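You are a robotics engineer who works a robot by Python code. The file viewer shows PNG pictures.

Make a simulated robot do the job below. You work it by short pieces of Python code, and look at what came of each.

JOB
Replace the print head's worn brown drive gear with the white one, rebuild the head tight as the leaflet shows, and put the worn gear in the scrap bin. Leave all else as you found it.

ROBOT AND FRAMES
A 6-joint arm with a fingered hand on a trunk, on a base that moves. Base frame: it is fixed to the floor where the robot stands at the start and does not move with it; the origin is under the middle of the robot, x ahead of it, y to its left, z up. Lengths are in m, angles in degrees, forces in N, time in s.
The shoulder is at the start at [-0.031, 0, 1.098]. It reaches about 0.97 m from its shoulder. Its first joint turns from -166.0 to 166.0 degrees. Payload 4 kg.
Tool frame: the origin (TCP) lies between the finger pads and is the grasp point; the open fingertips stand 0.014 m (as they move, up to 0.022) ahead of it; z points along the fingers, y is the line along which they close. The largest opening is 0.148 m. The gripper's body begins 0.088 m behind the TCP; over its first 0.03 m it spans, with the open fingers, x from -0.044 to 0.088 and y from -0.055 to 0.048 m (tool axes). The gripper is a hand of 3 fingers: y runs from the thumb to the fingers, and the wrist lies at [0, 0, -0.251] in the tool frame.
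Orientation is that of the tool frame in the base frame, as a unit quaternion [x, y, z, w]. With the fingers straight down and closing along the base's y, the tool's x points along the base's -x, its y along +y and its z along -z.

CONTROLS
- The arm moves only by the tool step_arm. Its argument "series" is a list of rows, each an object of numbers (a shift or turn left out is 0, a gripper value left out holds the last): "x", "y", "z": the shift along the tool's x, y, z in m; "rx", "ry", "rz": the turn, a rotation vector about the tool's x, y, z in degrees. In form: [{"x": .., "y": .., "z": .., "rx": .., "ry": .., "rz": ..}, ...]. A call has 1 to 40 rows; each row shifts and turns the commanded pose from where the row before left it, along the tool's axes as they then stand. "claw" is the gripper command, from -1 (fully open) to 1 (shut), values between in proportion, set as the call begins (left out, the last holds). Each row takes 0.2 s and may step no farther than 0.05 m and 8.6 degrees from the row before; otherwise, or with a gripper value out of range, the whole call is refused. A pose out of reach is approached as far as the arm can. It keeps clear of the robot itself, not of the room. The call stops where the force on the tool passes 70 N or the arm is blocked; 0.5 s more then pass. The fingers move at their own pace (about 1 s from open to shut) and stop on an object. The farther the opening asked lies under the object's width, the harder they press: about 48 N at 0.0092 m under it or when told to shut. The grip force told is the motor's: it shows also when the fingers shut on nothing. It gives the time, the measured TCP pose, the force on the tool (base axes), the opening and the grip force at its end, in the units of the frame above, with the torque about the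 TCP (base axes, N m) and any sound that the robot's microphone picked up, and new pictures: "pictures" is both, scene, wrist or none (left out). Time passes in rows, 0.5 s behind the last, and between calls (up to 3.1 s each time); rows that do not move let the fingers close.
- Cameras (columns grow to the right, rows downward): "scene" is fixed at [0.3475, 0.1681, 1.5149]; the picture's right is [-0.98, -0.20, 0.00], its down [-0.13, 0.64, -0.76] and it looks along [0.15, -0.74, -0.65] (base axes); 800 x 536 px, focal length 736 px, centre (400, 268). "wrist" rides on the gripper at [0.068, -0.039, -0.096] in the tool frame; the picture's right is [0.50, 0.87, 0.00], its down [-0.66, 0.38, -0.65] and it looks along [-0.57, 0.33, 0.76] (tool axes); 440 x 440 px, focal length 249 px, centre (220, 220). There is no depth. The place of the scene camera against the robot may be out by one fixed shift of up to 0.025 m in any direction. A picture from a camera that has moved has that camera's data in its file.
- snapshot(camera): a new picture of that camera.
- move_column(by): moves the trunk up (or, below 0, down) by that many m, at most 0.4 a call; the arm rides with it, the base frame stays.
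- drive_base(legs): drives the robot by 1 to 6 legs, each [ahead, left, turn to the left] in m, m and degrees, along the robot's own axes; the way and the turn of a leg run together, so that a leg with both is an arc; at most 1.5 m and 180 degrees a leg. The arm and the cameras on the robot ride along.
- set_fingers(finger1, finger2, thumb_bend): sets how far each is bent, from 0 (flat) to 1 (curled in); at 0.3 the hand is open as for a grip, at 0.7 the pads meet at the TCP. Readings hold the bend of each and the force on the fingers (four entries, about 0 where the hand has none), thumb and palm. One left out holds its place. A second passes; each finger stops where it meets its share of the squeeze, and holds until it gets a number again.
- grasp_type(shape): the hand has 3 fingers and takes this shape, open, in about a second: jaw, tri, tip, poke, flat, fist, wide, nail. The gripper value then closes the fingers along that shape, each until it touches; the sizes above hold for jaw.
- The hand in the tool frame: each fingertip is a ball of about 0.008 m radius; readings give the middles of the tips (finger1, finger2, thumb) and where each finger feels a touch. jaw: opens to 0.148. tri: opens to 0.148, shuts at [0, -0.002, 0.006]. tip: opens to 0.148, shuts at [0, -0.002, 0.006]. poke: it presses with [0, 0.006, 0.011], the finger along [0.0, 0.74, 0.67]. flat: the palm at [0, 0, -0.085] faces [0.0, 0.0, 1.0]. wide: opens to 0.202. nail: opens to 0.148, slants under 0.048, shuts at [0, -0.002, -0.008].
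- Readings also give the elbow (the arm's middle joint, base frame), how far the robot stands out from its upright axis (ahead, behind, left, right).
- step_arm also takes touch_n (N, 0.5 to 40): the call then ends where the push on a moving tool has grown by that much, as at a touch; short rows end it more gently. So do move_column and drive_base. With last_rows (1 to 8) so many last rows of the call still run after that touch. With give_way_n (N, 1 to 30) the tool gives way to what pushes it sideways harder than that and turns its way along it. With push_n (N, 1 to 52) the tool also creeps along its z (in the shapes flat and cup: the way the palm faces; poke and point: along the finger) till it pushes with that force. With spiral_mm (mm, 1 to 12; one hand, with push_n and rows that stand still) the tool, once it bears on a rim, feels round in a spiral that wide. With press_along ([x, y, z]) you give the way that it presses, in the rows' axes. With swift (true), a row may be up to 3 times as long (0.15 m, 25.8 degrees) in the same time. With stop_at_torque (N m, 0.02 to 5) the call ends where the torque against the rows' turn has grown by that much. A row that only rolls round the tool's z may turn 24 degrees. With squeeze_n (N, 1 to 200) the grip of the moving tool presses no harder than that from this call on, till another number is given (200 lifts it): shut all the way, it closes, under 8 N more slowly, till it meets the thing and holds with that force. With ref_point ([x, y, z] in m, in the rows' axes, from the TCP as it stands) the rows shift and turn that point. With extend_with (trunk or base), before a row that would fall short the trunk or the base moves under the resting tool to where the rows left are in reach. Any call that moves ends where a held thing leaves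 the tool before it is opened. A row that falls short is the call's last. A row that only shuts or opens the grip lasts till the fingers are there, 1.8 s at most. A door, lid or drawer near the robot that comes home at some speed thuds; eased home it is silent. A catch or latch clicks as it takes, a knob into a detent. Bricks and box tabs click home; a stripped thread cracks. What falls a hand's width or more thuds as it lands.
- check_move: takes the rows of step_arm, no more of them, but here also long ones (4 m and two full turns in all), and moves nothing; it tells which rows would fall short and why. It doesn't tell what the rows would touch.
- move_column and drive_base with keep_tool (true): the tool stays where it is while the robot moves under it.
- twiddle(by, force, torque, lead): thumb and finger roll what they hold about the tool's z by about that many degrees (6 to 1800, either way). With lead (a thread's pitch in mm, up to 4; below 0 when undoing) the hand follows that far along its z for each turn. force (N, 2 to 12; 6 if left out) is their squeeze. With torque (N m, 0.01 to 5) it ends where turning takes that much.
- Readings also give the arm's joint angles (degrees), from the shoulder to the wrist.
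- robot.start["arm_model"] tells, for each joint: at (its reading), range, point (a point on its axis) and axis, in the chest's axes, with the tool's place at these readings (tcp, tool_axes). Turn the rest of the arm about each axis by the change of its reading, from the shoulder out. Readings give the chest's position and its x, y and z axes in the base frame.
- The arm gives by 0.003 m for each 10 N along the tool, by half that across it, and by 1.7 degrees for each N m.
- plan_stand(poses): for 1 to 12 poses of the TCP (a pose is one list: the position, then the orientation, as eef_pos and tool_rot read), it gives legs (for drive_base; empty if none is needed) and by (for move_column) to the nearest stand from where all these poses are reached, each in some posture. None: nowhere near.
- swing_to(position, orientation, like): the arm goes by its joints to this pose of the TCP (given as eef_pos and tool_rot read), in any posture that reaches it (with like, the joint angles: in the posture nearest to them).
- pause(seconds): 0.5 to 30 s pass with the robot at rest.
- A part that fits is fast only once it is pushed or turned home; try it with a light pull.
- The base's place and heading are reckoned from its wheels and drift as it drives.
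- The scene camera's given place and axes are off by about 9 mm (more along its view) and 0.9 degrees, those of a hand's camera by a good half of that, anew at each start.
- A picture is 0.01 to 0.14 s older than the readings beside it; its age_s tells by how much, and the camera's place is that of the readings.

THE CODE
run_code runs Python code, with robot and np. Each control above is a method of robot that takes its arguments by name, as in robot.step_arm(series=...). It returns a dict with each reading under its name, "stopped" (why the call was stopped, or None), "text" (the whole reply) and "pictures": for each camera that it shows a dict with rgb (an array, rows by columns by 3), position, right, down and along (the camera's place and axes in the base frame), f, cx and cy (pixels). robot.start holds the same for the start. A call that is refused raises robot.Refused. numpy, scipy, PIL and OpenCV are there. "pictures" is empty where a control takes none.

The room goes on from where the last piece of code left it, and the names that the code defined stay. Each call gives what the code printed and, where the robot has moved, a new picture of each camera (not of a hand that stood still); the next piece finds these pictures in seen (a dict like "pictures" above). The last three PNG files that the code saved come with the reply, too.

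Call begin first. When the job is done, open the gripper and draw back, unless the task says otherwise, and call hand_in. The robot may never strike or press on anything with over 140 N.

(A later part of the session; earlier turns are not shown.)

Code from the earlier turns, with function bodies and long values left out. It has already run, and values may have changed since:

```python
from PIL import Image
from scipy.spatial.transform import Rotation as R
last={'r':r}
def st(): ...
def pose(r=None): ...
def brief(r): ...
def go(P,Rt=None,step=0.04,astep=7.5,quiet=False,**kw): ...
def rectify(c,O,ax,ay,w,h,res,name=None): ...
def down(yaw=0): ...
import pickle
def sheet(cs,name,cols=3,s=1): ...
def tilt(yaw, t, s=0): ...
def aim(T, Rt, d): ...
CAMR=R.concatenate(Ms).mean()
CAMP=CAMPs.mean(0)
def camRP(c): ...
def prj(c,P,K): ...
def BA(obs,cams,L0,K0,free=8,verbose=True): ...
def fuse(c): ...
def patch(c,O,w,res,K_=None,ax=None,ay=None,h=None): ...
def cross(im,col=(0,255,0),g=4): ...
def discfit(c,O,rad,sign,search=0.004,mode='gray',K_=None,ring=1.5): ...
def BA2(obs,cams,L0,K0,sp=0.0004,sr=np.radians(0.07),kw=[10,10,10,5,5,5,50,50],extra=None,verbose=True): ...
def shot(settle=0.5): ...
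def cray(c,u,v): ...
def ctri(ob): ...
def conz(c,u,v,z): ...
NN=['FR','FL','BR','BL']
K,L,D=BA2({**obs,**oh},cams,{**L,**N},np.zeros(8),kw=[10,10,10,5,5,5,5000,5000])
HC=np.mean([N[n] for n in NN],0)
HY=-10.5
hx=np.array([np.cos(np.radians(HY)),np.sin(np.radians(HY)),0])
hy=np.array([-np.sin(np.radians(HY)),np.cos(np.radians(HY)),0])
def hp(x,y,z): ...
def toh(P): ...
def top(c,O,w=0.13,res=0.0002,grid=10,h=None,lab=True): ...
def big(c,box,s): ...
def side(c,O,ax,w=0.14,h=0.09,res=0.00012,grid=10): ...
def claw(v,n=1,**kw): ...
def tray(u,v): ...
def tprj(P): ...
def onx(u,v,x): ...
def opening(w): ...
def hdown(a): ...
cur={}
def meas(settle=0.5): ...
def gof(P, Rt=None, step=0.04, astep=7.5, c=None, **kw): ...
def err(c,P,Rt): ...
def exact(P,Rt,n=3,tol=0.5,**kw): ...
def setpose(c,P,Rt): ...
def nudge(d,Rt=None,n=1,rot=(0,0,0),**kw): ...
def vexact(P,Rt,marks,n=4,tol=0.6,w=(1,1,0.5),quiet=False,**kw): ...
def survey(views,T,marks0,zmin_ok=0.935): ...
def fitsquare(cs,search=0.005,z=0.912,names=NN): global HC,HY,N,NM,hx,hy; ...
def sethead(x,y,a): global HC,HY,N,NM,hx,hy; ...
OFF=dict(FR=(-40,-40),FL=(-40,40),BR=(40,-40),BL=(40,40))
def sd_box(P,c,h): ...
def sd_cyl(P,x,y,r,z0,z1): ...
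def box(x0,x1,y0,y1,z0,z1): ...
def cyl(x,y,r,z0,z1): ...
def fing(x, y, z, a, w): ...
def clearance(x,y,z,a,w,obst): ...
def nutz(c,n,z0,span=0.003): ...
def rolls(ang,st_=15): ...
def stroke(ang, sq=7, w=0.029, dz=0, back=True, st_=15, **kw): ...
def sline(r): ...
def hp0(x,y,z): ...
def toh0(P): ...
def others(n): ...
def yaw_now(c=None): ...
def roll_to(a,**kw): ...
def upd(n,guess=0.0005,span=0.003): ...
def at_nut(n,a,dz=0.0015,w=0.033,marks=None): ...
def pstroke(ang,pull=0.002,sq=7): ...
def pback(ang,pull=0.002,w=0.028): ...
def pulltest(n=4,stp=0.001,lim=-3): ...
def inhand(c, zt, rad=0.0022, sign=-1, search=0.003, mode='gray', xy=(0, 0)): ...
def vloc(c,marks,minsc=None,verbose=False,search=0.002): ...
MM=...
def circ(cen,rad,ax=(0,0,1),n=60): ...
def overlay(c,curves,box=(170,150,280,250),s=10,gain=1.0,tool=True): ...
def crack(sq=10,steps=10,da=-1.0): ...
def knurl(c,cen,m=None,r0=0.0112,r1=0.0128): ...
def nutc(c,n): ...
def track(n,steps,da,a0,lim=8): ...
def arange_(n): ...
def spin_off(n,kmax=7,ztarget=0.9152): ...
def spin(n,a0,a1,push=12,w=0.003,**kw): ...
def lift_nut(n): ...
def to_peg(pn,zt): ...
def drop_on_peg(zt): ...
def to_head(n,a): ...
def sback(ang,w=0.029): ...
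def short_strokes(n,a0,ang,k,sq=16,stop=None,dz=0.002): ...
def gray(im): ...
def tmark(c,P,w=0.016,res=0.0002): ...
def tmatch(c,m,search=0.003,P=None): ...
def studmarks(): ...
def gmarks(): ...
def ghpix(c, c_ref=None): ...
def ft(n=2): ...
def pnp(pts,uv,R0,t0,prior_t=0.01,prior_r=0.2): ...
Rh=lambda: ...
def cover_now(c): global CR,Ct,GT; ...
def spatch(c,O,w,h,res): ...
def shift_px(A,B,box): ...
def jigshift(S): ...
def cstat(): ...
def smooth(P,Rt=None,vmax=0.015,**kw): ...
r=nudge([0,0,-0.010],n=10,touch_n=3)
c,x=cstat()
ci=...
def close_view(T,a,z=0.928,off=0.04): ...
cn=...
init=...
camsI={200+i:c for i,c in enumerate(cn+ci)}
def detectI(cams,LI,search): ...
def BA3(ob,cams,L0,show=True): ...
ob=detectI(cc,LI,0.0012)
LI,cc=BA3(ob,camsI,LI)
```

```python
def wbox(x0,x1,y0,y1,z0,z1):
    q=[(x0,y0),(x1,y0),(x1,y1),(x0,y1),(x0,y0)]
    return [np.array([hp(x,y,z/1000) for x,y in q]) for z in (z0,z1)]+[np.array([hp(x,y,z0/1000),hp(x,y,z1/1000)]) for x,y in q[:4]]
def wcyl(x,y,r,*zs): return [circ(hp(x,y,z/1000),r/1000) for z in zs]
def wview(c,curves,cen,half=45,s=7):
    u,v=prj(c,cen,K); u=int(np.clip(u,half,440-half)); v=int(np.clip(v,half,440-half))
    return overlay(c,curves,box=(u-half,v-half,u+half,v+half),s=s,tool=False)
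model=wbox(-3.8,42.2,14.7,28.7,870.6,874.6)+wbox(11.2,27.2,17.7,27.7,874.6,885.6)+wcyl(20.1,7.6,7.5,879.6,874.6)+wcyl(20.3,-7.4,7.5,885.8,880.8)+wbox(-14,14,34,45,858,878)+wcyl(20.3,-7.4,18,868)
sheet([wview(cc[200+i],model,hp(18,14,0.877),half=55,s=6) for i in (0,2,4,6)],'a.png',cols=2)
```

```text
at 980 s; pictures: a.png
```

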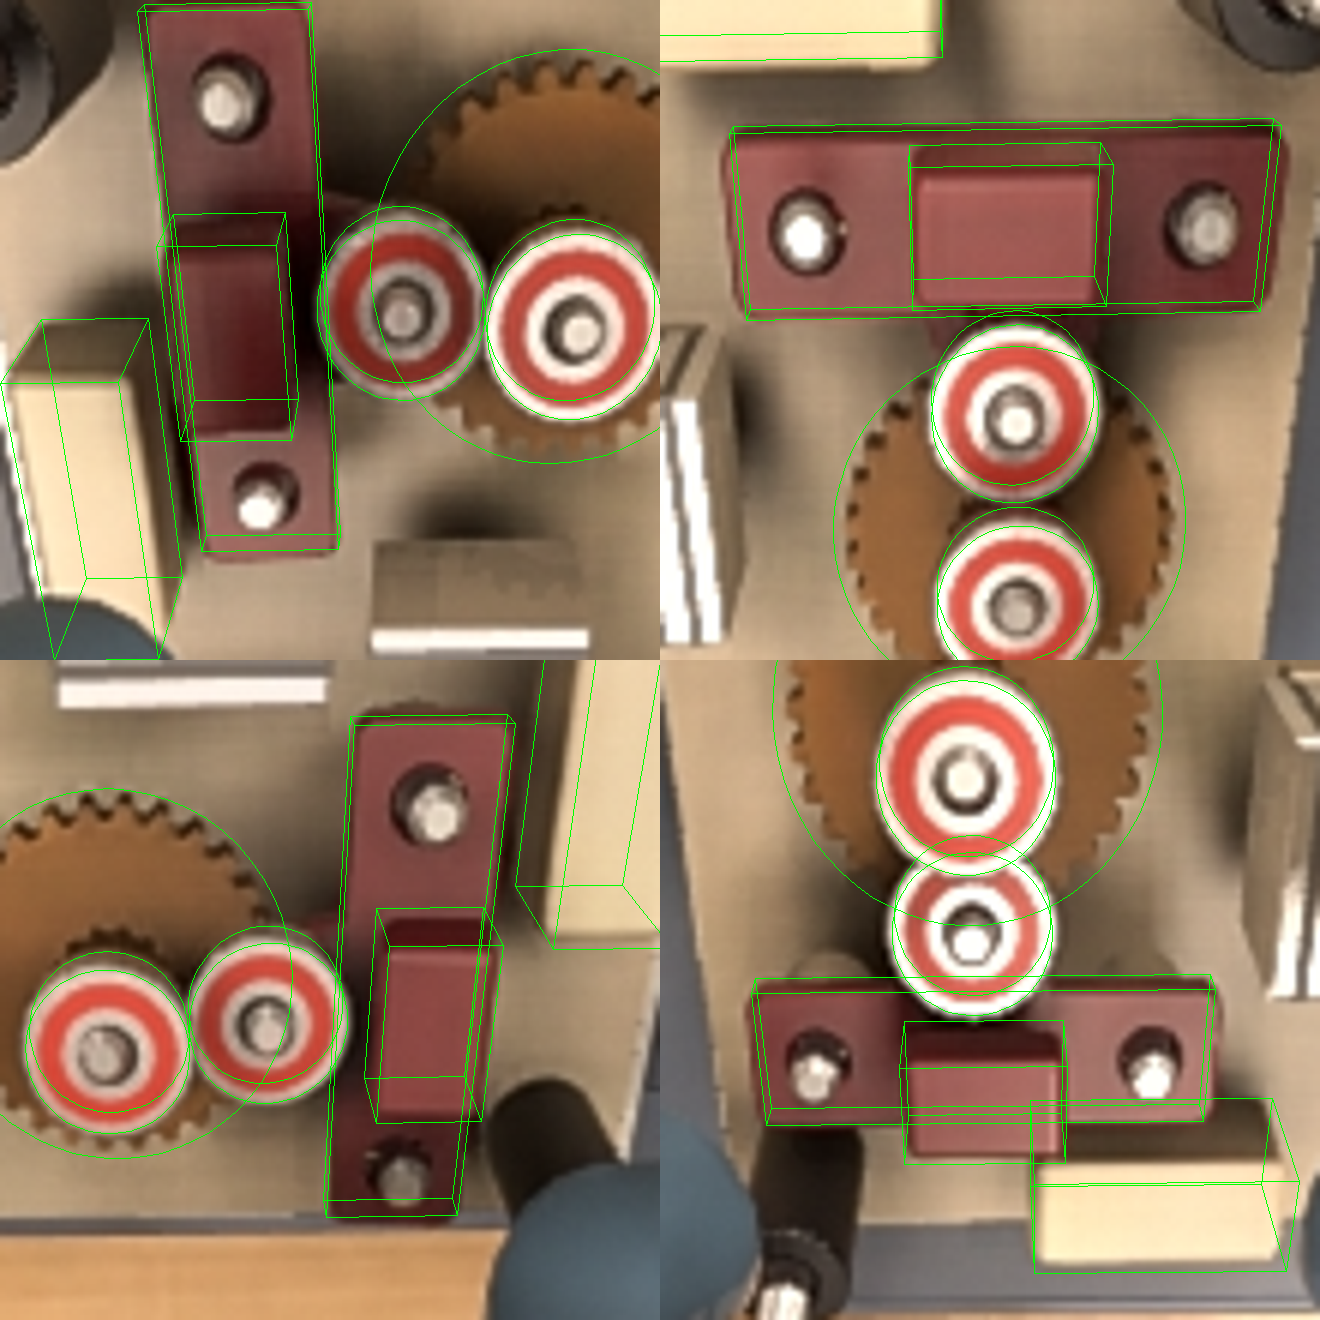

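```python
pickle.dump(dict(K=K,L=L,LI=LI,HC=HC,HY=HY,CAMP=CAMP,CAMRq=CAMR.as_quat()),open('state.pkl','wb'))
nudge([0,0,0.04],n=2)
go([0.53,-0.42,0.95],down(-60),quiet=True)
Rt=down(-131); go(L['s2']+[0,0,0.05],Rt,quiet=True)
def probe(zs,shape):
    for zt in zs:
        claw(opening(0.026),2,squeeze_n=4)
        P=L['s2']+[0,0,zt]; c=vloc(meas(),MM); r=gof(P,Rt,c=c,step=0.01,touch_n=3); c=vloc(meas(),MM)
        r=claw(1,4,squeeze_n=4); c2=vloc(meas(),MM); r=st(); T=np.array(r['fingertips']); 
        tc=[t for t in (r.get('touch') or []) if t]; tc=np.array(tc) if tc else np.zeros((1,3))
        print(shape,'edge at tool z %.1f'%((c2['P'][2]-L['s2'][2])*1000),'rho',np.round(np.hypot(T[:,0],T[:,1])*1000,1),'tipz',np.round(T[:,2]*1000,1),'touch rho',np.round(np.hypot(tc[:,0],tc[:,1])*1000,1),'z',np.round(tc[:,2]*1000,1),r['mean force'],[r['finger forces'][i] for i in (0,1,4)])
        cur['probe',shape,zt]=c2
probe([0.0075,0.0095,0.011,0.0125],'tip')
claw(opening(0.026),2); nudge([0,0,0.012])
r=robot.grasp_type(shape='nail'); last['r']=r
probe([-0.006,-0.004,-0.0025,-0.001],'nail')
claw(opening(0.03),2); nudge([0,0,0.03],n=2)
sheet([big(cur['probe','tip',0.0075],(150,130,300,280),4),big(cur['probe','nail',-0.006],(150,130,300,280),4)],'a.png',cols=2)
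```

```text
tip edge at tool z 7.6 rho [11.6 11.7 11.2] tipz [5.8 4.8 5.9] touch rho [5.8 5.  5.1] z [7.6 6.5 6.5] [0.06, 0.11, 1.21] [3.6, 2.6, 3.7]
tip edge at tool z 9.5 rho [11.  11.8 10.4] tipz [5.7 4.7 5.7] touch rho [4.5 6.7 5.8] z [9.2 9.  9.2] [0.21, 1.18, 0.95] [2.9, 2.2, 3.1]
tip edge at tool z 12.3 rho [7.7 6.2 6.7] tipz [5.  4.3 5.1] touch rho [5.5 5.  2.8] z [12.4 11.6  8.6] [0.24, -0.33, 3.79] [3.4, 4.6, 2.4]
tip edge at tool z 14.0 rho [7.8 6.6 5.8] tipz [5.9 4.6 4.9] touch rho [5.4 4.7 1.4] z [13.7 12.6  9.3] [1.2, 0.49, 3.26] [5.7, 2.3, 4.2]
nail edge at tool z -6.0 rho [11.3 10.6 12.1] tipz [-7.4 -9.4 -7.7] touch rho [4.9 4.  5.3] z [-5.8 -6.1 -6.1] [0.17, 0.77, 1.35] [2.8, 1.7, 2.8]
nail edge at tool z -3.2 rho [10.8 10.6 10.7] tipz [-7.5 -8.8 -8.5] touch rho [5.  5.8 5.9] z [-3.1 -1.8 -2.2] [-0.15, -0.01, 3.15] [4.2, 2.3, 4.5]
nail edge at tool z -2.3 rho [ 9.8 10.5 11.4] tipz [-7.7 -7.7 -7.8] touch rho [5.2 5.6 6.4] z [-0.5 -1.  -1.3] [1.02, -0.99, 1.4] [4.8, 5.1, 2.4]
nail edge at tool z -0.7 rho [11.1 10.2 10.4] tipz [-6.8 -7.3 -8.2] touch rho [5.2 5.9 5.6] z [ 0.8 -0.1 -0.7] [0.39, -1.0, 0.24] [2.9, 3.9, 2.4]
at 1038 s; pictures: scene, wrist, a.png
```

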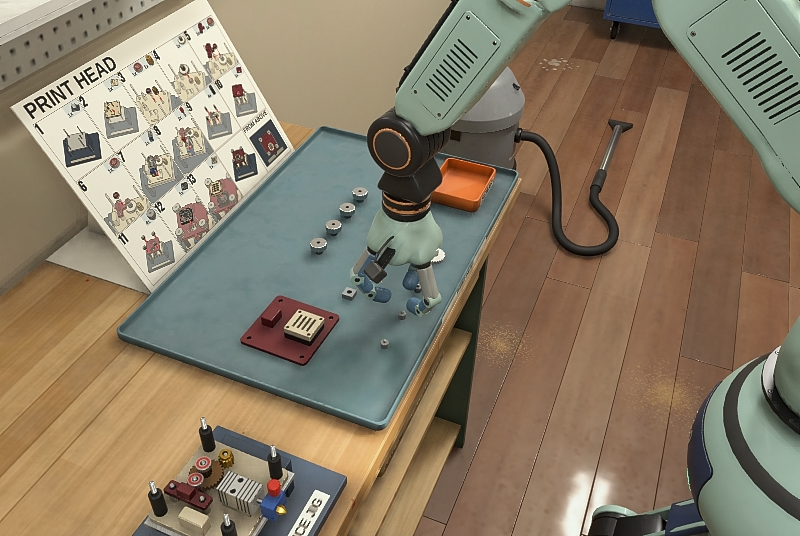

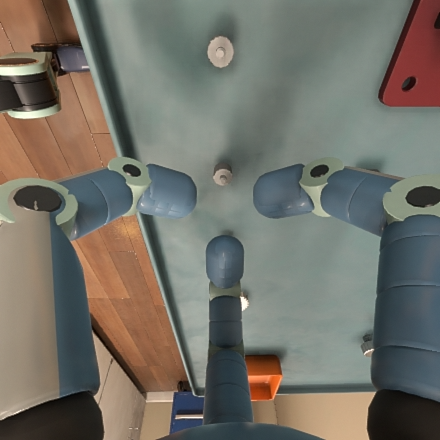

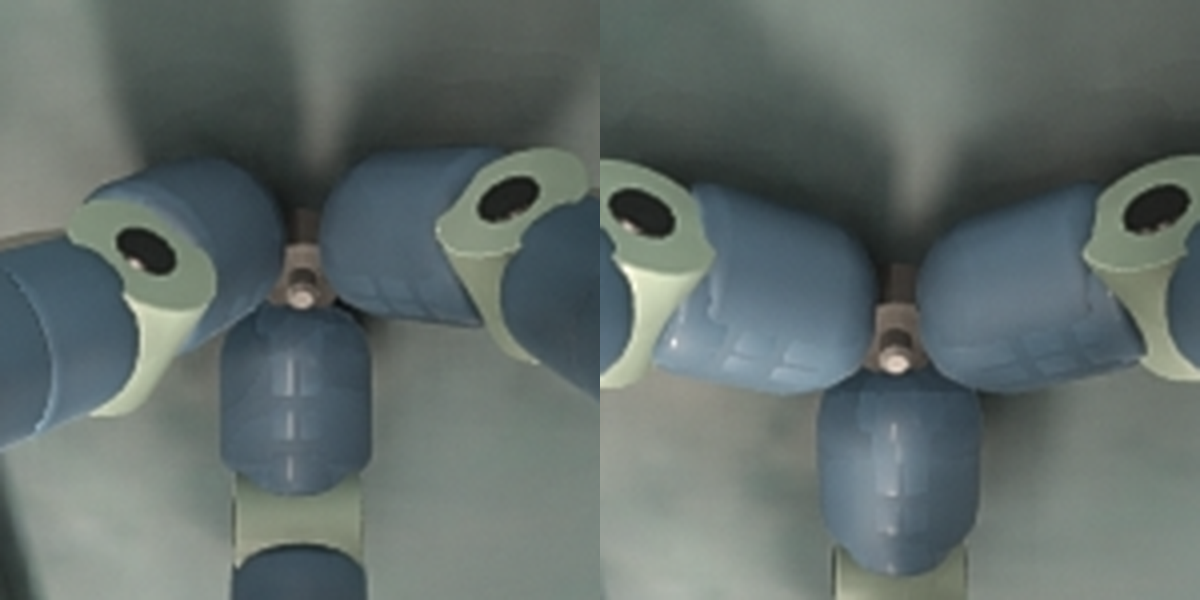

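```python
claw(opening(0.02),3); c=vloc(meas(),MM); tip=c['tips'][2]; print(c['tips'])
prof=[]
for dr,dl in [(-4,0),(0,0),(5,0),(10,0),(15,0),(20,0),(25,0),(15,6),(3,6)]:
    off=np.array([tip[0]+dl/1000,tip[1]-dr/1000,0]); P=L['s2']-Rt.apply(off); P[2]=0.8005
    c=meas(); gof(P,Rt,c=c,step=0.01,touch_n=3)
    r=nudge([0,0,-0.0145],n=10,touch_n=1.5); c=meas()
    rel=c['R'].inv().apply(L['s2']-c['P'])
    print(dr,dl,'pin at out %.1f lat %.1f, post top at tool z %.1f'%((tip[1]-rel[1])*1000,(rel[0]-tip[0])*1000,rel[2]*1000),bool(r['stopped']),st().get('touch'),st()['mean force'])
    nudge([0,0,0.8005-c['P'][2]])
print(st()['fingertips'])
# the mat, for the lowest point
nudge([0,0,0.01]); go(np.r_[0.54,-0.52,0.81],Rt,quiet=True); r=nudge([0,0,-0.03],n=20,touch_n=1.5); c=meas(); print(c['P'],st().get('touch'))
nudge([0,0,0.03],n=2)
```

```text
[[ 0.0156  0.0089 -0.0094]
 [-0.0163  0.0094 -0.0091]
 [-0.0002 -0.0174 -0.0083]]
-4 0 pin at out -5.3 lat 1.1, post top at tool z 3.8 True [None, None, [0.0, -0.0134, -0.0001]] [-0.25, 0.57, 1.24]
0 0 pin at out 1.1 lat 0.9, post top at tool z 4.8 True [None, None, [0.0002, -0.0179, -0.0006]] [0.08, -0.02, 1.12]
5 0 pin at out 4.2 lat 0.5, post top at tool z 3.8 True [None, None, [-0.0004, -0.0208, -0.0008]] [-0.03, 0.05, 1.5]
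10 0 pin at out 12.5 lat 0.2, post top at tool z 1.3 True [None, None, [0.0001, -0.0285, -0.0038]] [0.23, 0.11, 1.09]
15 0 pin at out 14.7 lat 0.2, post top at tool z 1.1 True [None, None, [-0.0017, -0.0309, -0.0036]] [0.15, 0.39, 1.17]
20 0 pin at out 20.3 lat -0.9, post top at tool z -0.6 True [None, None, [-0.0013, -0.037, -0.0052]] [0.11, -0.5, 1.46]
25 0 pin at out 24.6 lat 1.2, post top at tool z -0.5 True None [0.15, -0.13, 1.01]
15 6 pin at out 16.2 lat 5.9, post top at tool z -0.8 True [None, None, [0.0038, -0.0334, -0.0047]] [0.08, -0.57, 1.73]
3 6 pin at out 4.9 lat 6.1, post top at tool z 3.5 True [None, None, [0.0051, -0.0216, -0.0012]] [-0.34, 0.47, 1.79]
[[0.0156, 0.0089, -0.0094], [-0.0163, 0.0094, -0.0091], [0.0001, -0.0174, -0.0082]]
[ 0.5402 -0.5206  0.8017] [[0.035, 0.0226, -0.006], None, None]
at 1084 s; pictures: scene, wrist
```

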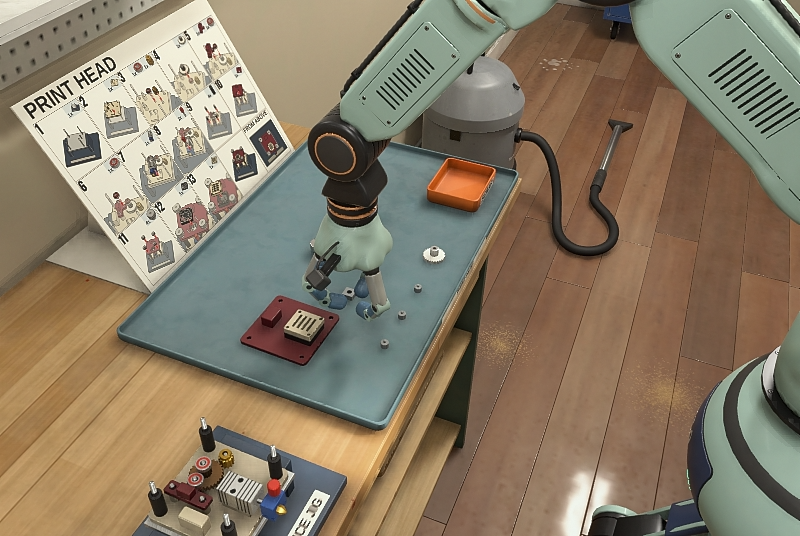

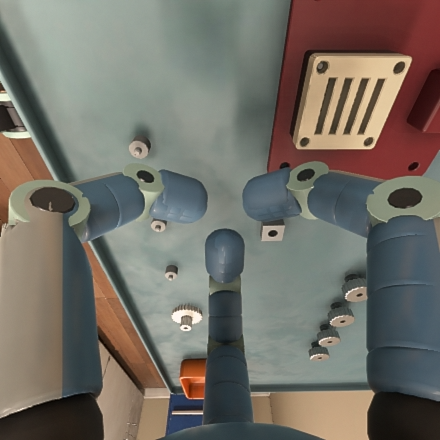

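```python
def fingN(x,y,z,a,w):
    rho=w/2+8; pr=[(rho+3,-9,9),(rho+21,-14.7,9.5),(rho+37,-43.5,11)]
    S=[np.array(pr[0])*(1-t)+np.array(pr[1])*t for t in np.linspace(0,1,9)]+[np.array(pr[1])*(1-t)+np.array(pr[2])*t for t in np.linspace(0.15,1,6)]
    S=[list(s)+[0] for s in S]+[[rho+d,-1,1,l] for d in (-4.3,-1,2) for l in (-5.5,0,5.5)]
    S=np.array(S); out=[]
    for az in (a+150,a+30,a-90):
        cs_,sn=np.cos(np.radians(az)),np.sin(np.radians(az))
        out.append(np.c_[x+S[:,0]*cs_-S[:,3]*sn,y+S[:,0]*sn+S[:,3]*cs_,z-S[:,1],S[:,2]])
    return np.array(out)
def clrN(x,y,z,a,w,obst):
    F=fingN(x,y,z,a,w); return sorted((round(float((f(F[...,:3])-F[...,3]).min()),1),n) for n,f in obst.items())[:2]
FIX=dict(sink=box(-38,-7,-10.5,11.5,860,885.6),block=box(-14,14,33.5,44.5,858,876.5),pinion=cyl(13,-31.7,7.5,858,875),lp1=cyl(2.2,21.7,2,858,879.5),lp2=cyl(36.2,21.7,2,858,879.5))
FIX.update({'sp'+n:cyl(*OFF[n],6.5,858,888) for n in NN}); FIX.update({'st'+n:cyl(*OFF[n],2.5,858,906) for n in NN})
LEV=dict(handle=box(11.7,26.7,18,27.4,874,885.2),idler=cyl(20.1,7.6,7.5,874,880))
for a in (-30,-20,-10,0,10): print('bearing',a,clrN(20.3,-7.4,882.8,a,19,{**FIX,**LEV}))
for a in (60,50,40,70): print('lever',a,clrN(19.2,22.3,882,a,22,{**FIX,'idler':LEV['idler'],'shaft':cyl(20.2,-7.4,2,858,886)}))
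for a in (-60,-50,-40,-30,-20): print('gear',a,clrN(20.2,-7.4,876,a,16,FIX))
IM=lambda *ns:[(LI[n],init[n][1],init[n][2],init[n][3],init[n][4]) for n in ns]
nudge([0,0,0.12],n=3,claw=opening(0.019))
go([0.57,-0.30,0.96],hdown(-40),quiet=True)
Rt=hdown(-10); go(hp(20.3,-7.4,0.93),Rt,quiet=True)
c=vexact(hp(20.3,-7.4,0.895),Rt,IM('h1','h2','pin','lp1','lp2'),step=0.01,touch_n=3); vloc(c,IM('h1','h2','pin','lp1','lp2'),verbose=True); print(st()['opening'])
```

```text
bearing -30 [(0.6, 'handle'), (2.8, 'idler')]
bearing -20 [(2.8, 'idler'), (3.3, 'handle')]
bearing -10 [(0.9, 'sink'), (2.8, 'idler')]
bearing 0 [(-0.1, 'sink'), (3.2, 'idler')]
bearing 10 [(-0.7, 'sink'), (1.4, 'spBR')]
lever 60 [(-1.6, 'sink'), (2.5, 'lp1')]
lever 50 [(-2.0, 'sink'), (2.0, 'idler')]
lever 40 [(-1.3, 'spBL'), (0.1, 'sink')]
lever 70 [(-0.6, 'sink'), (2.2, 'idler')]
gear -60 [(1.9, 'sink'), (2.6, 'spBR')]
gear -50 [(1.5, 'pinion'), (4.7, 'lp1')]
gear -40 [(1.0, 'pinion'), (1.4, 'lp1')]
gear -30 [(-0.0, 'lp1'), (1.0, 'pinion')]
gear -20 [(0.0, 'sink'), (0.6, 'lp1')]
err mm [-0.2052  0.0548 -0.2727] [0.1038 0.111  0.0187] nv 3
vloc 3 [-0.0481 -0.0021  0.0609] [-0.004   0.0072 -0.0007] res [0.1184 0.1398 0.046 ]
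0.0199
at 1092 s; pictures: scene, wrist
```

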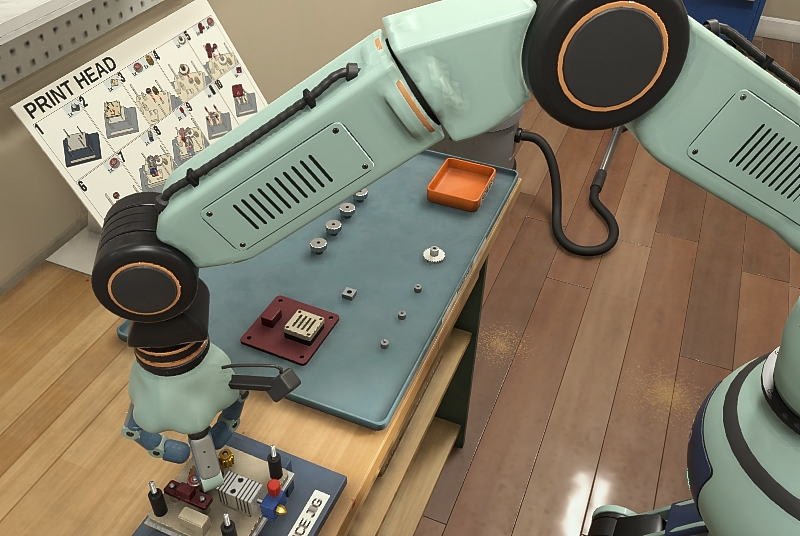

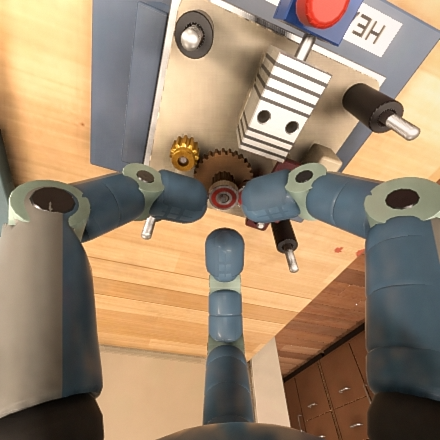

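```python
MI=IM('h1','h2','pin','lp1','lp2')
Rt=hdown(-20); P=hp(20.3,-7.4,0.8830)
c=vexact(P+[0,0,0.008],Rt,MI,step=0.01,touch_n=2,tol=0.7)
r=gof(P,Rt,c=c,step=0.002,touch_n=2); brief(r)
c=vexact(P,Rt,MI,touch_n=2,tol=0.6,w=(1,1,1.2)); cb0=c; print(st()['mean force'],st().get('touch'))
r=claw(1,4,squeeze_n=5); print(sline(r),r['mean force'],r['fingertips'],r.get('touch'))
c=vloc(meas(),MI); print(toh(c['P']),sline(st()),st().get('touch'))
sheet([big(x,(160,140,290,270),5) for x in (cb0,c)],'a.png',cols=2)
```

```text
err mm [ 0.371  -0.0337 -0.4393] [-0.4646 -0.0032  0.1404] nv 3
t 1097.5 pos [0.6101, -0.2165, 0.8829] F [-0.3, -0.4, 0.7] T [-0.01, 0.04, 0.0] open 0.0199 grip 0.1 stop None
err mm [ 0.3163  0.2019 -0.2418] [0.0875 0.252  0.2184] nv 3
[0.19, -0.1, 0.0] None
F[0.6, 0.3, 1.8] Tz-0.01 op0.0098 ff[3.7, 3.9, 3.6] J7 -37.3  [0.09, 0.15, 1.36] [[0.0106, 0.0065, -0.0078], [-0.0107, 0.0068, -0.0077], [-0.0004, -0.0125, -0.0083]] [[0.0067, 0.0023, -0.0019], [-0.0072, 0.0022, -0.0018], [-0.001, -0.008, -0.0017]]
[20.5184 -6.9952  0.8831] F[0.2, -0.2, 0.8] Tz0.00 op0.0097 ff[3.2, 3.4, 3.5] J7 -37.2  [[0.0073, 0.0024, -0.0022], [-0.007, 0.0023, -0.0017], [-0.0015, -0.0081, -0.0017]]
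at 1105 s; pictures: scene, wrist, a.png
```

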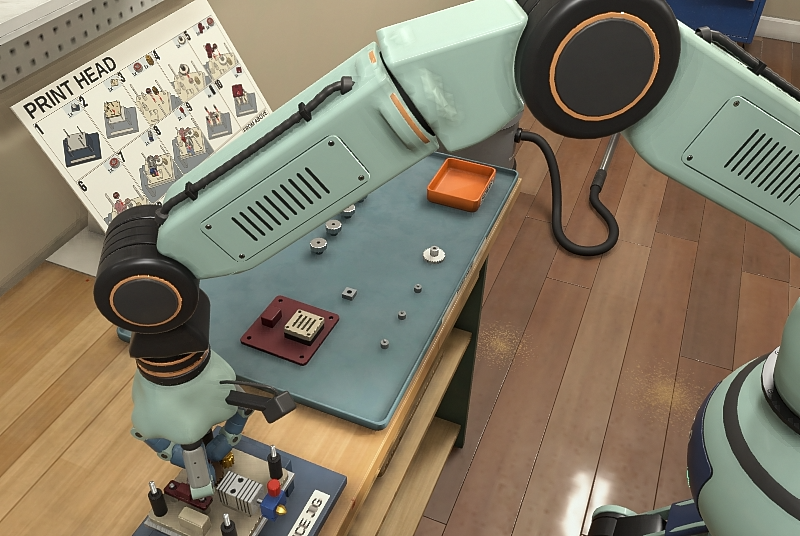

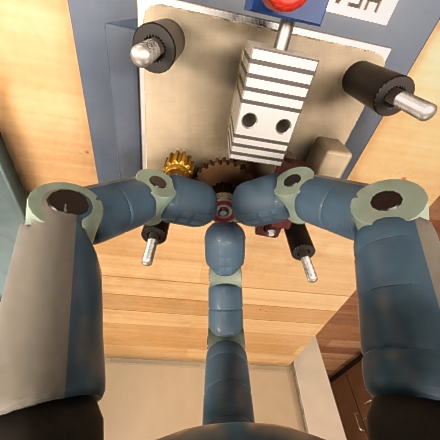

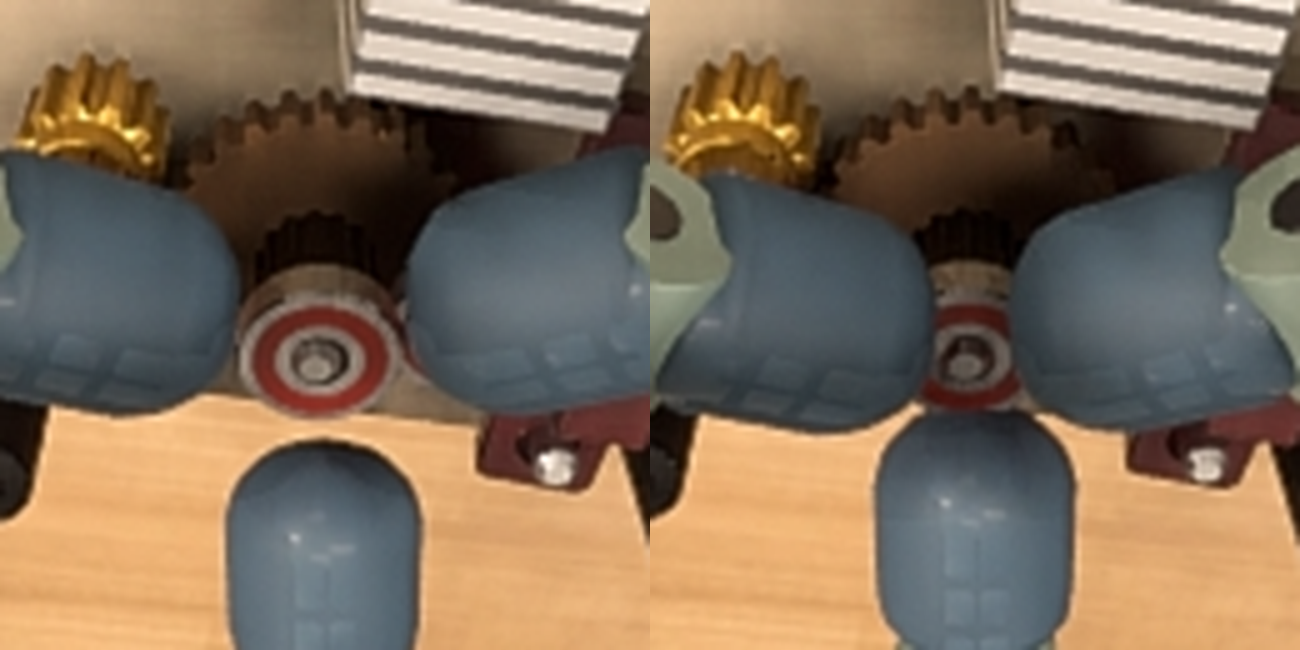

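```python
ims=[c]
for i in range(2):
    r=nudge([0,0,0.0018],n=2,touch_n=4); c=vloc(meas(),MI); ims.append(c)
    print(toh(c['P']),sline(st()),st()['mean force'],st().get('touch'),inhand(c,-0.0027,0.0027,-1))
sheet([big(x,(195,175,255,235),7) for x in ims],'a.png',cols=3)
```

```text
[20.4273 -7.1169  0.8849] F[-0.1, -0.1, -0.6] Tz0.00 op0.0098 ff[2.7, 2.6, 2.7] J7 -37.3  [-0.06, -0.24, 0.23] [[0.0067, 0.0022, -0.0008], [-0.007, 0.0029, -0.0007], [0.0, -0.0077, -0.0013]] (array([ 0.0002, -0.0009, -0.0027]), np.float32(33.08969))
[20.4104 -6.6012  0.8868] F[0.2, 0.0, -0.1] Tz0.02 op0.0098 ff[2.4, 2.6, 2.8] J7 -37.2  [0.07, -0.22, -0.24] [[0.0078, 0.0025, -0.0009], [-0.0067, 0.0023, -0.0007], [-0.0012, -0.0083, -0.0003]] (array([ 0.0002, -0.0009, -0.0027]), np.float32(39.541782))
at 1107 s; pictures: scene, wrist, a.png
```

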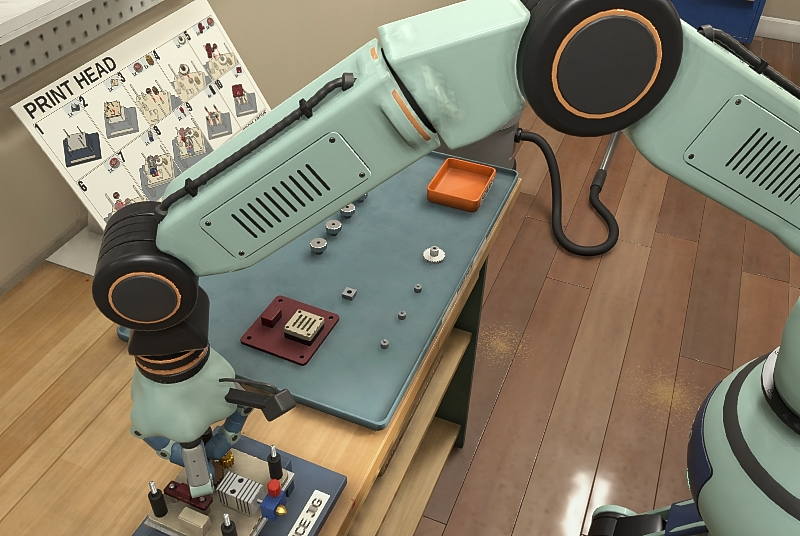

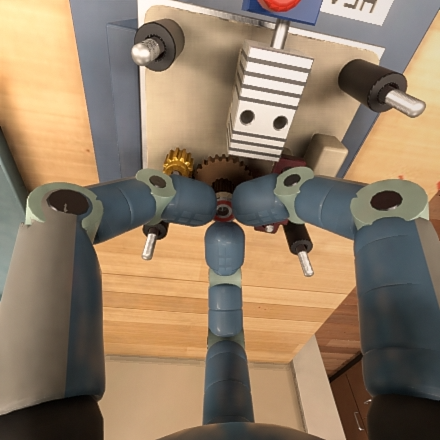

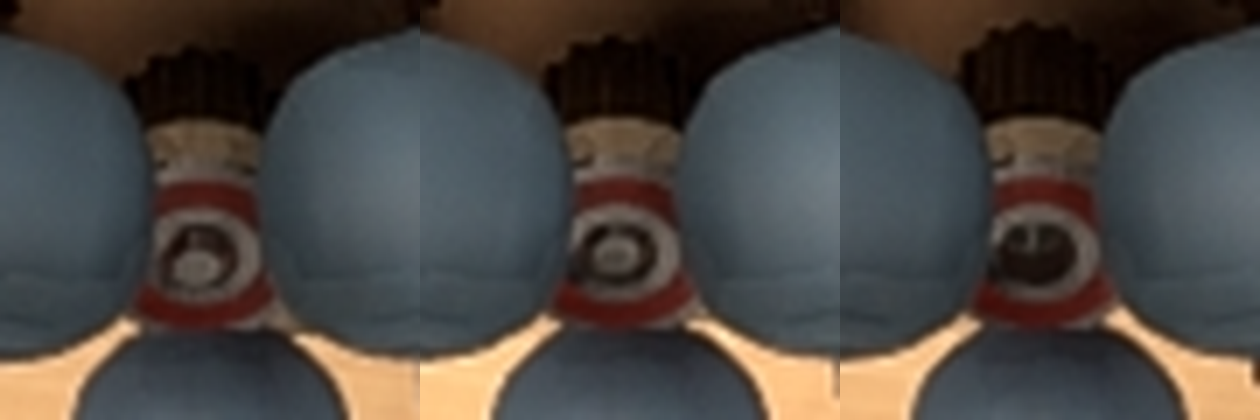

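```python
nudge([0,0,0.006],n=4,touch_n=4,squeeze_n=6); r=smooth(pose()[0]+[0,0,0.035],vmax=0.008); print(sline(r))
Rt=down(-131)
r=smooth([0.54,-0.40,0.93],down(-80),vmax=0.02); r=smooth(L['s2']+[0,0,0.03],Rt,vmax=0.02); print(sline(r))
MM=[(L['sq'],0.0037,-1),(L['gear'],0.0027,-1)]+[(L[s],0.0055,1,'red',30) for s in('s1','s2','s3')]
c=vloc(meas(),MM,verbose=True); ZB=-0.0024; h=inhand(c,ZB,0.0027,-1); print(h)
Image.fromarray(overlay(c,[circ(h[0],0.0075),circ(h[0],0.0028),circ(h[0]+[0,0,0.005],0.0075)],box=(195,150,255,235),s=10)).save('a.png')
```

```text
F[0.1, -0.2, 0.3] Tz-0.02 op0.0098 ff[3.4, 3.6, 3.6] J7 -37.4 
F[0.5, 0.0, -0.2] Tz0.02 op0.0100 ff[2.7, 3.2, 4.4] J7 21.8 
vloc 2 [ 1.1607  0.0306 -0.2454] [ 0.0019 -0.0105  0.0739] res [0.3088 0.1292]
(array([-0.0001, -0.0004, -0.0024]), np.float32(69.81447))
at 1117 s; pictures: scene, wrist, a.png
```

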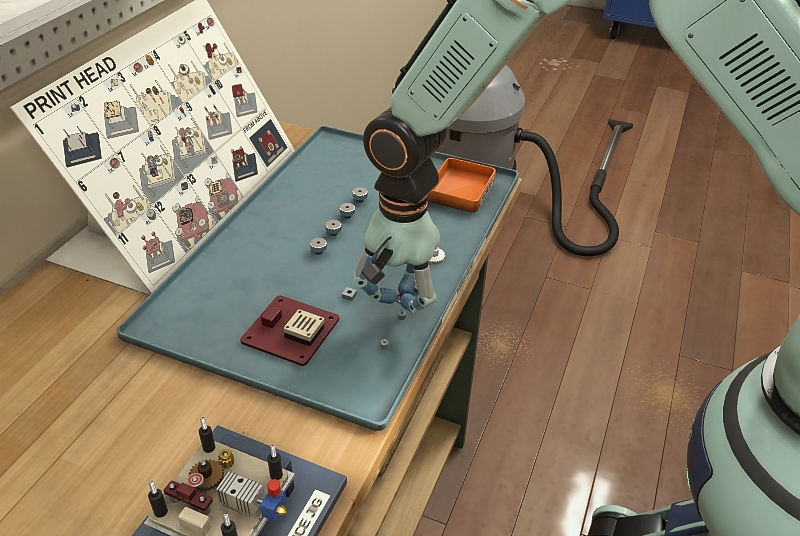

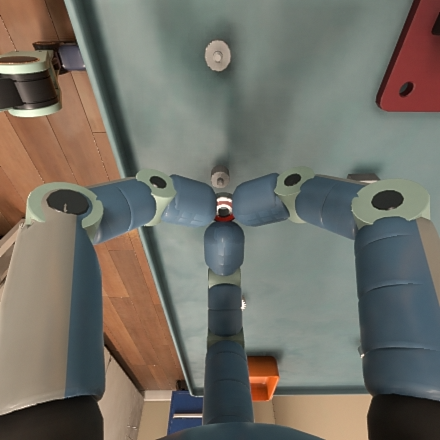

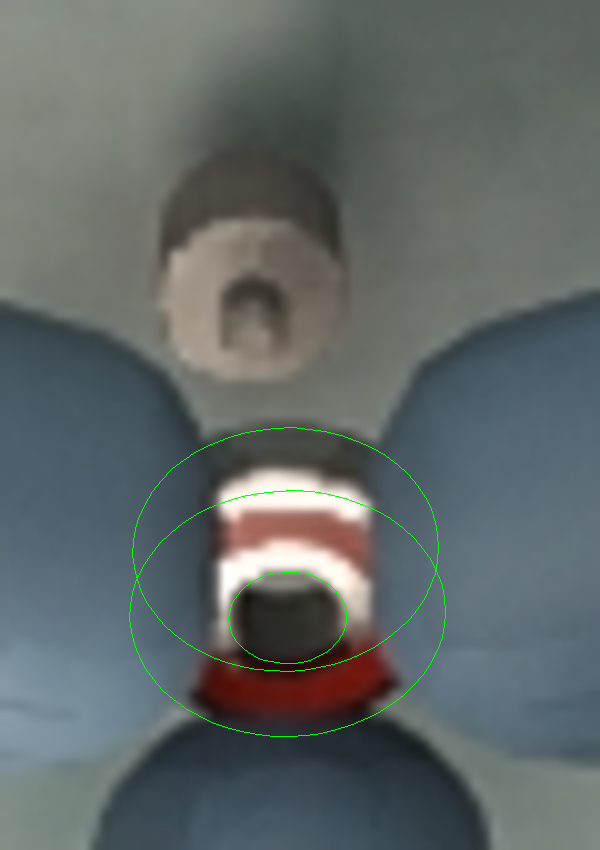

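```python
P=L['s2']+[0,0,0.0065]-Rt.apply([h[0][0],h[0][1],ZB+0.005])
c=vexact(P,Rt,MM,tol=0.45,n=6,step=0.008,touch_n=2); print(inhand(c,ZB,0.0027,-1))
r=nudge([0,0,-0.009],n=12,touch_n=1.5); c=vloc(meas(),MM); print(c['P']-L['s2'],sline(r),st()['mean force'],inhand(c,ZB,0.0027,-1))
Image.fromarray(big(c,(195,165,255,235),10)).save('a.png')
```

```text
err mm [ 0.1639 -0.0186  0.0126] [0.0541 0.0388 0.0987] nv 1
(array([ 0.0005, -0.0005, -0.0024]), np.float32(60.92473))
[ 0.0007 -0.0003  0.0035] F[0.2, 0.8, -1.1] Tz0.02 op0.0100 ff[3.9, 3.4, 2.5] J7 21.3 stopped in row 10: the force on the tool changed by as much as was asked; the commanded pose now lies on the row's line, as far along as the tool got [-0.45, 0.28, 0.11] (array([ 0.0004, -0.0008, -0.0024]), np.float32(64.77728))
at 1124 s; pictures: scene, wrist, a.png
```

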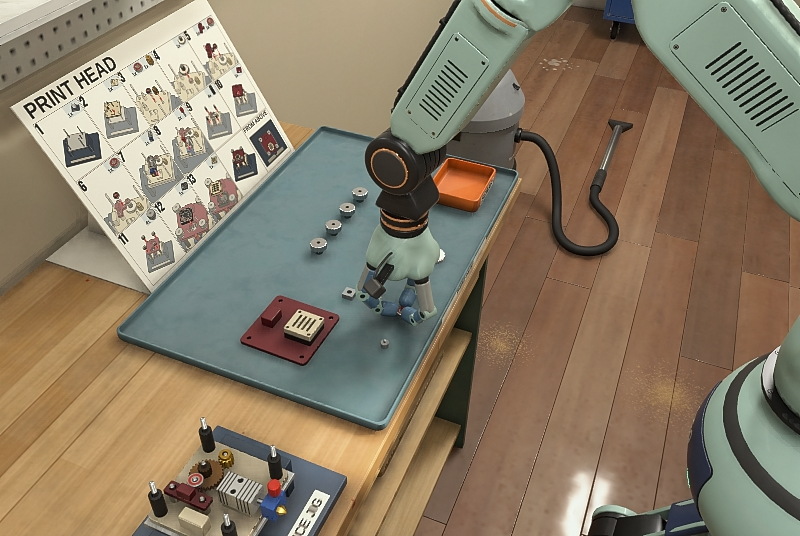

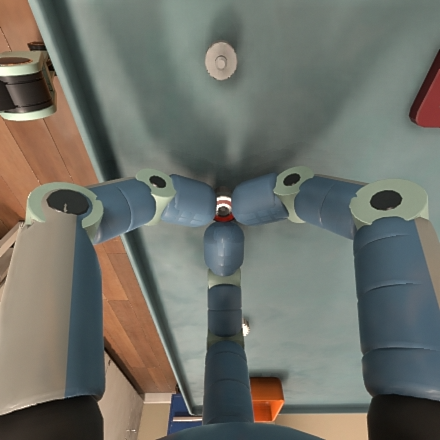

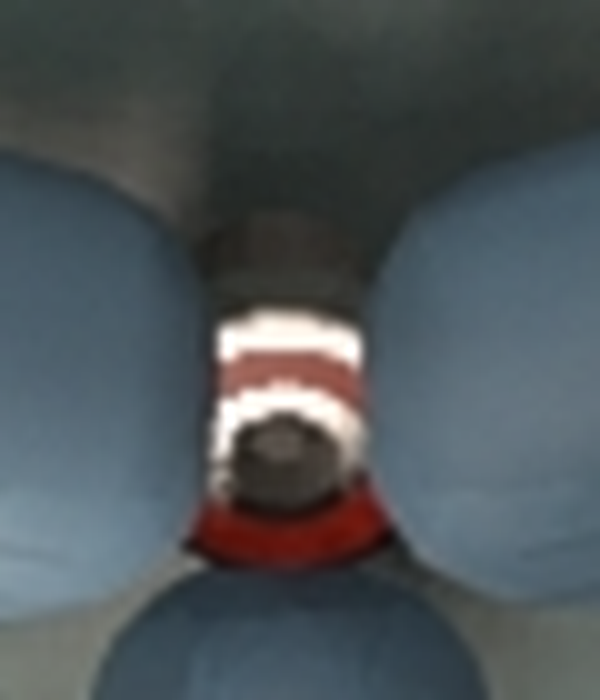

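```python
r=nudge([0,0,-0.0012],n=3,touch_n=2); c=vloc(meas(),MM); print(c['P']-L['s2'],sline(r),st()['mean force'])
claw(opening(0.02),3); nudge([0,0,0.02],n=3); c=vloc(meas(),MM)
o=discfit(c,L['s2']+[0,0,0.005],0.006,1,mode='rg',ring=1.25); print(o[1]-L['s2'],o[2])
Image.fromarray(big(c,(185,140,265,220),9)).save('a.png')
nudge([0,0,0.13],n=4)
go([0.57,-0.30,0.96],hdown(-60),quiet=True)
claw(opening(0.05),3)
cl=[close_view(hp(20,5,0),a,z=0.915,off=0.035) for a in (-30,60)]
sheet([big(c,(130,20,320,190),4) for c in cl],'b.png',cols=2)
```

```text
[-0.0001 -0.0016  0.0012] F[-0.5, 0.7, -0.5] Tz0.01 op0.0099 ff[5.4, 4.6, 4.6] J7 21.1 stopped in row 3: the force on the tool changed by as much as was asked; the commanded pose now lies on the row's line, as far along as the tool got [0.63, 0.38, 0.17]
[-0.0004 -0.0009  0.005 ] 55.004974
at 1138 s; pictures: scene, wrist, a.png, b.png
```

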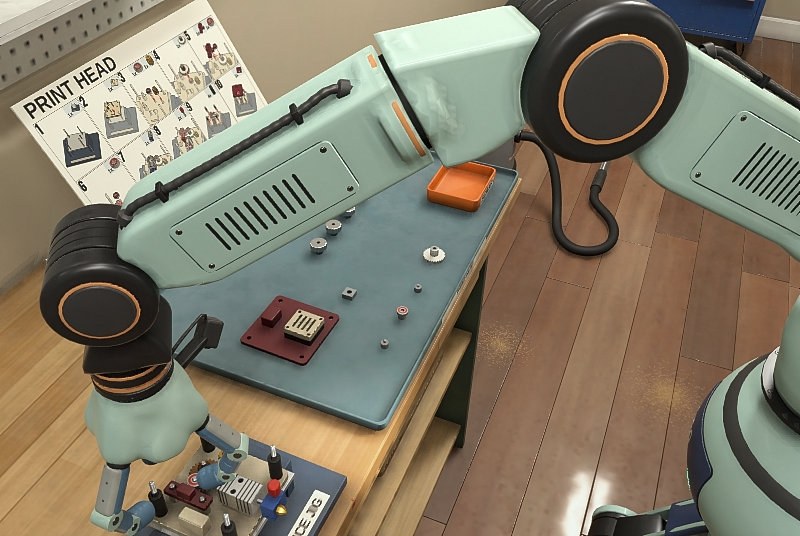

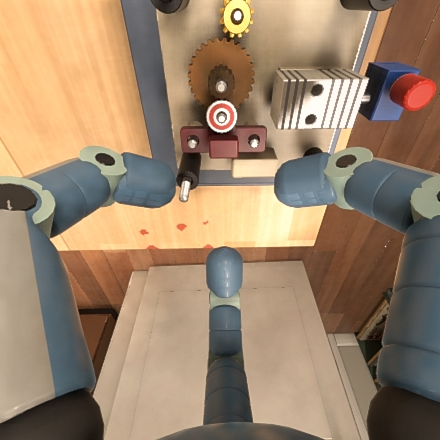

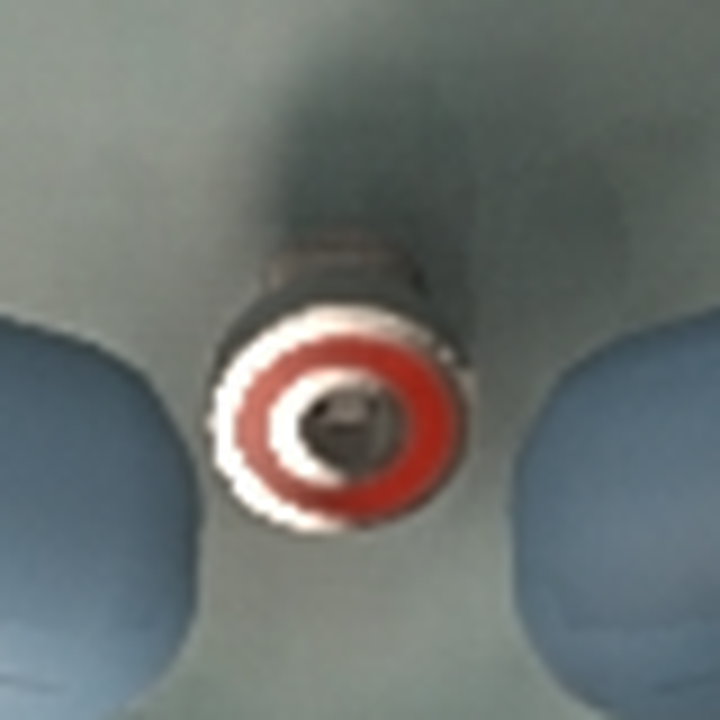

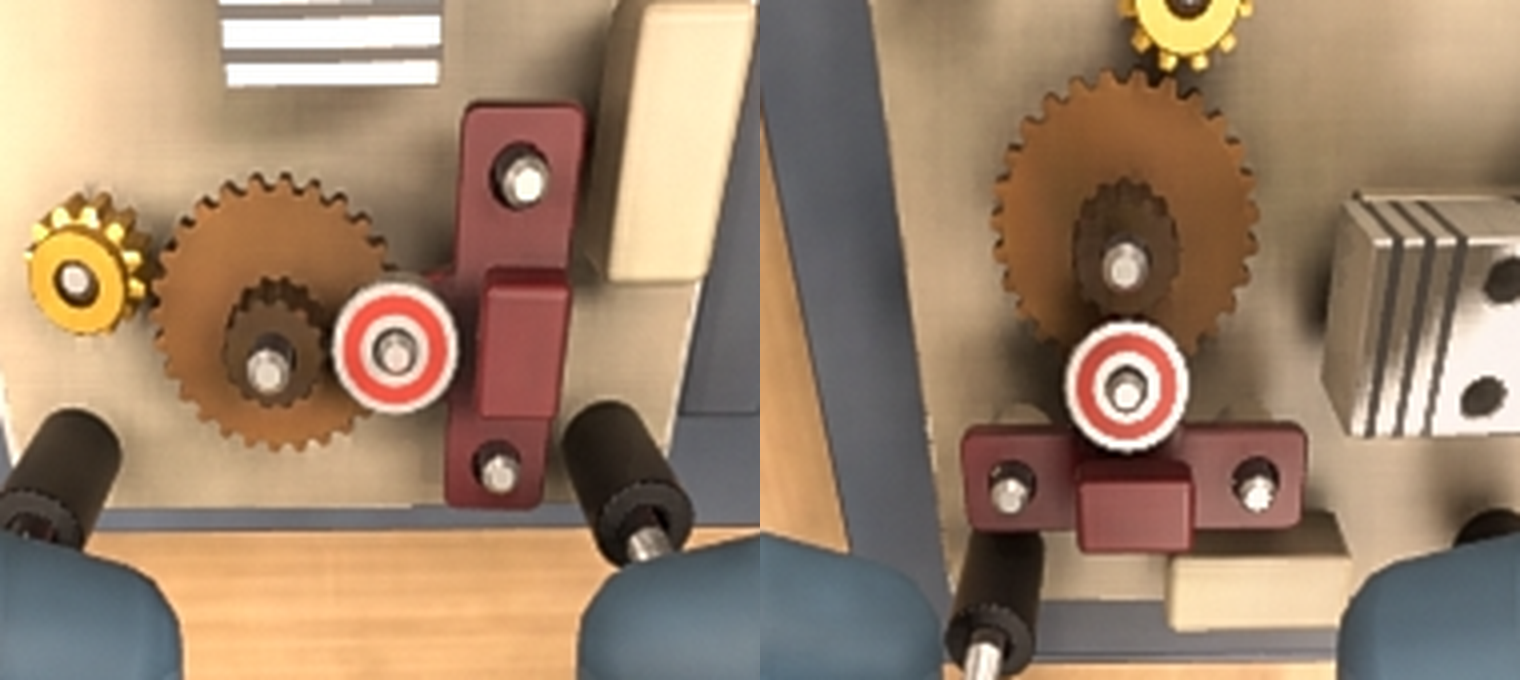

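```python
def hvec(az): return hx*np.cos(np.radians(az))+hy*np.sin(np.radians(az))
Rlev=R.from_rotvec(hvec(120)*np.radians(5))*hdown(-60)
def clrR(P,Rt,w,obst):
    F=fingN(0,0,0,0,w)  # hand at yaw 0, pointing down
    Rr=(Rh().inv()*Rt)*(down(0).inv()); pts=Rr.apply(F[...,:3].reshape(-1,3))+toh(P)*[1,1,1000]
    return sorted((round(float((f(pts)-F[...,3].ravel()).min()),1),n) for n,f in obst.items())[:3]
ob={**FIX,'idler':LEV['idler'],'shaft':cyl(20.2,-7.4,2,858,887)}
Plev=hp(19.2,22.3,0.8819)
for w in (12,17,18): print(w,clrR(Plev,Rlev,w,ob))
# the shaft's tip as a further mark
clv=[vloc(c,MI) for c in cl]
ob2=[(c,*discfit(c,hp(20.2,-7.4,0.8865),0.0017,1,search=0.002)[0]) for c in clv]; Pp,e=ctri(ob2); print(toh(Pp),e)
LI['sh']=Pp; init['sh']=(None,0.0017,1,'gray',35); MI=IM('h1','h2','pin','lp1','lp2','sh')
claw(opening(0.017),3,squeeze_n=6)
go(Plev+[0,0,0.04],Rlev,quiet=True)
c=vexact(Plev+[0,0,0.012],Rlev,MI,step=0.01,touch_n=3,tol=0.7); vloc(c,MI,verbose=True); print(st()['opening'])
Image.fromarray(overlay(c,wbox(11.7,26.7,18,27.4,874.6,885.2)+wcyl(20.1,7.6,7.5,879.6)+wcyl(2.2,21.7,2,879),box=(140,120,310,290),s=6,tool=False)).save('a.png')
```

```text
12 [(1.4, 'lp2'), (1.9, 'idler'), (2.1, 'sink')]
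17 [(1.4, 'lp2'), (1.4, 'sink'), (1.8, 'idler')]
18 [(1.3, 'sink'), (1.4, 'lp2'), (1.9, 'idler')]
[20.2408 -7.7573  0.8876] [0.1, 0.1]
err mm [ 0.0725 -0.5768 -0.5273] [-0.0838 -0.0135 -0.051 ] nv 2
vloc 2 [0.0068 0.0147 0.0468] [-0.0008  0.0012 -0.0084] res [0.0738 0.0754]
0.0173
at 1148 s; pictures: scene, wrist, a.png
```

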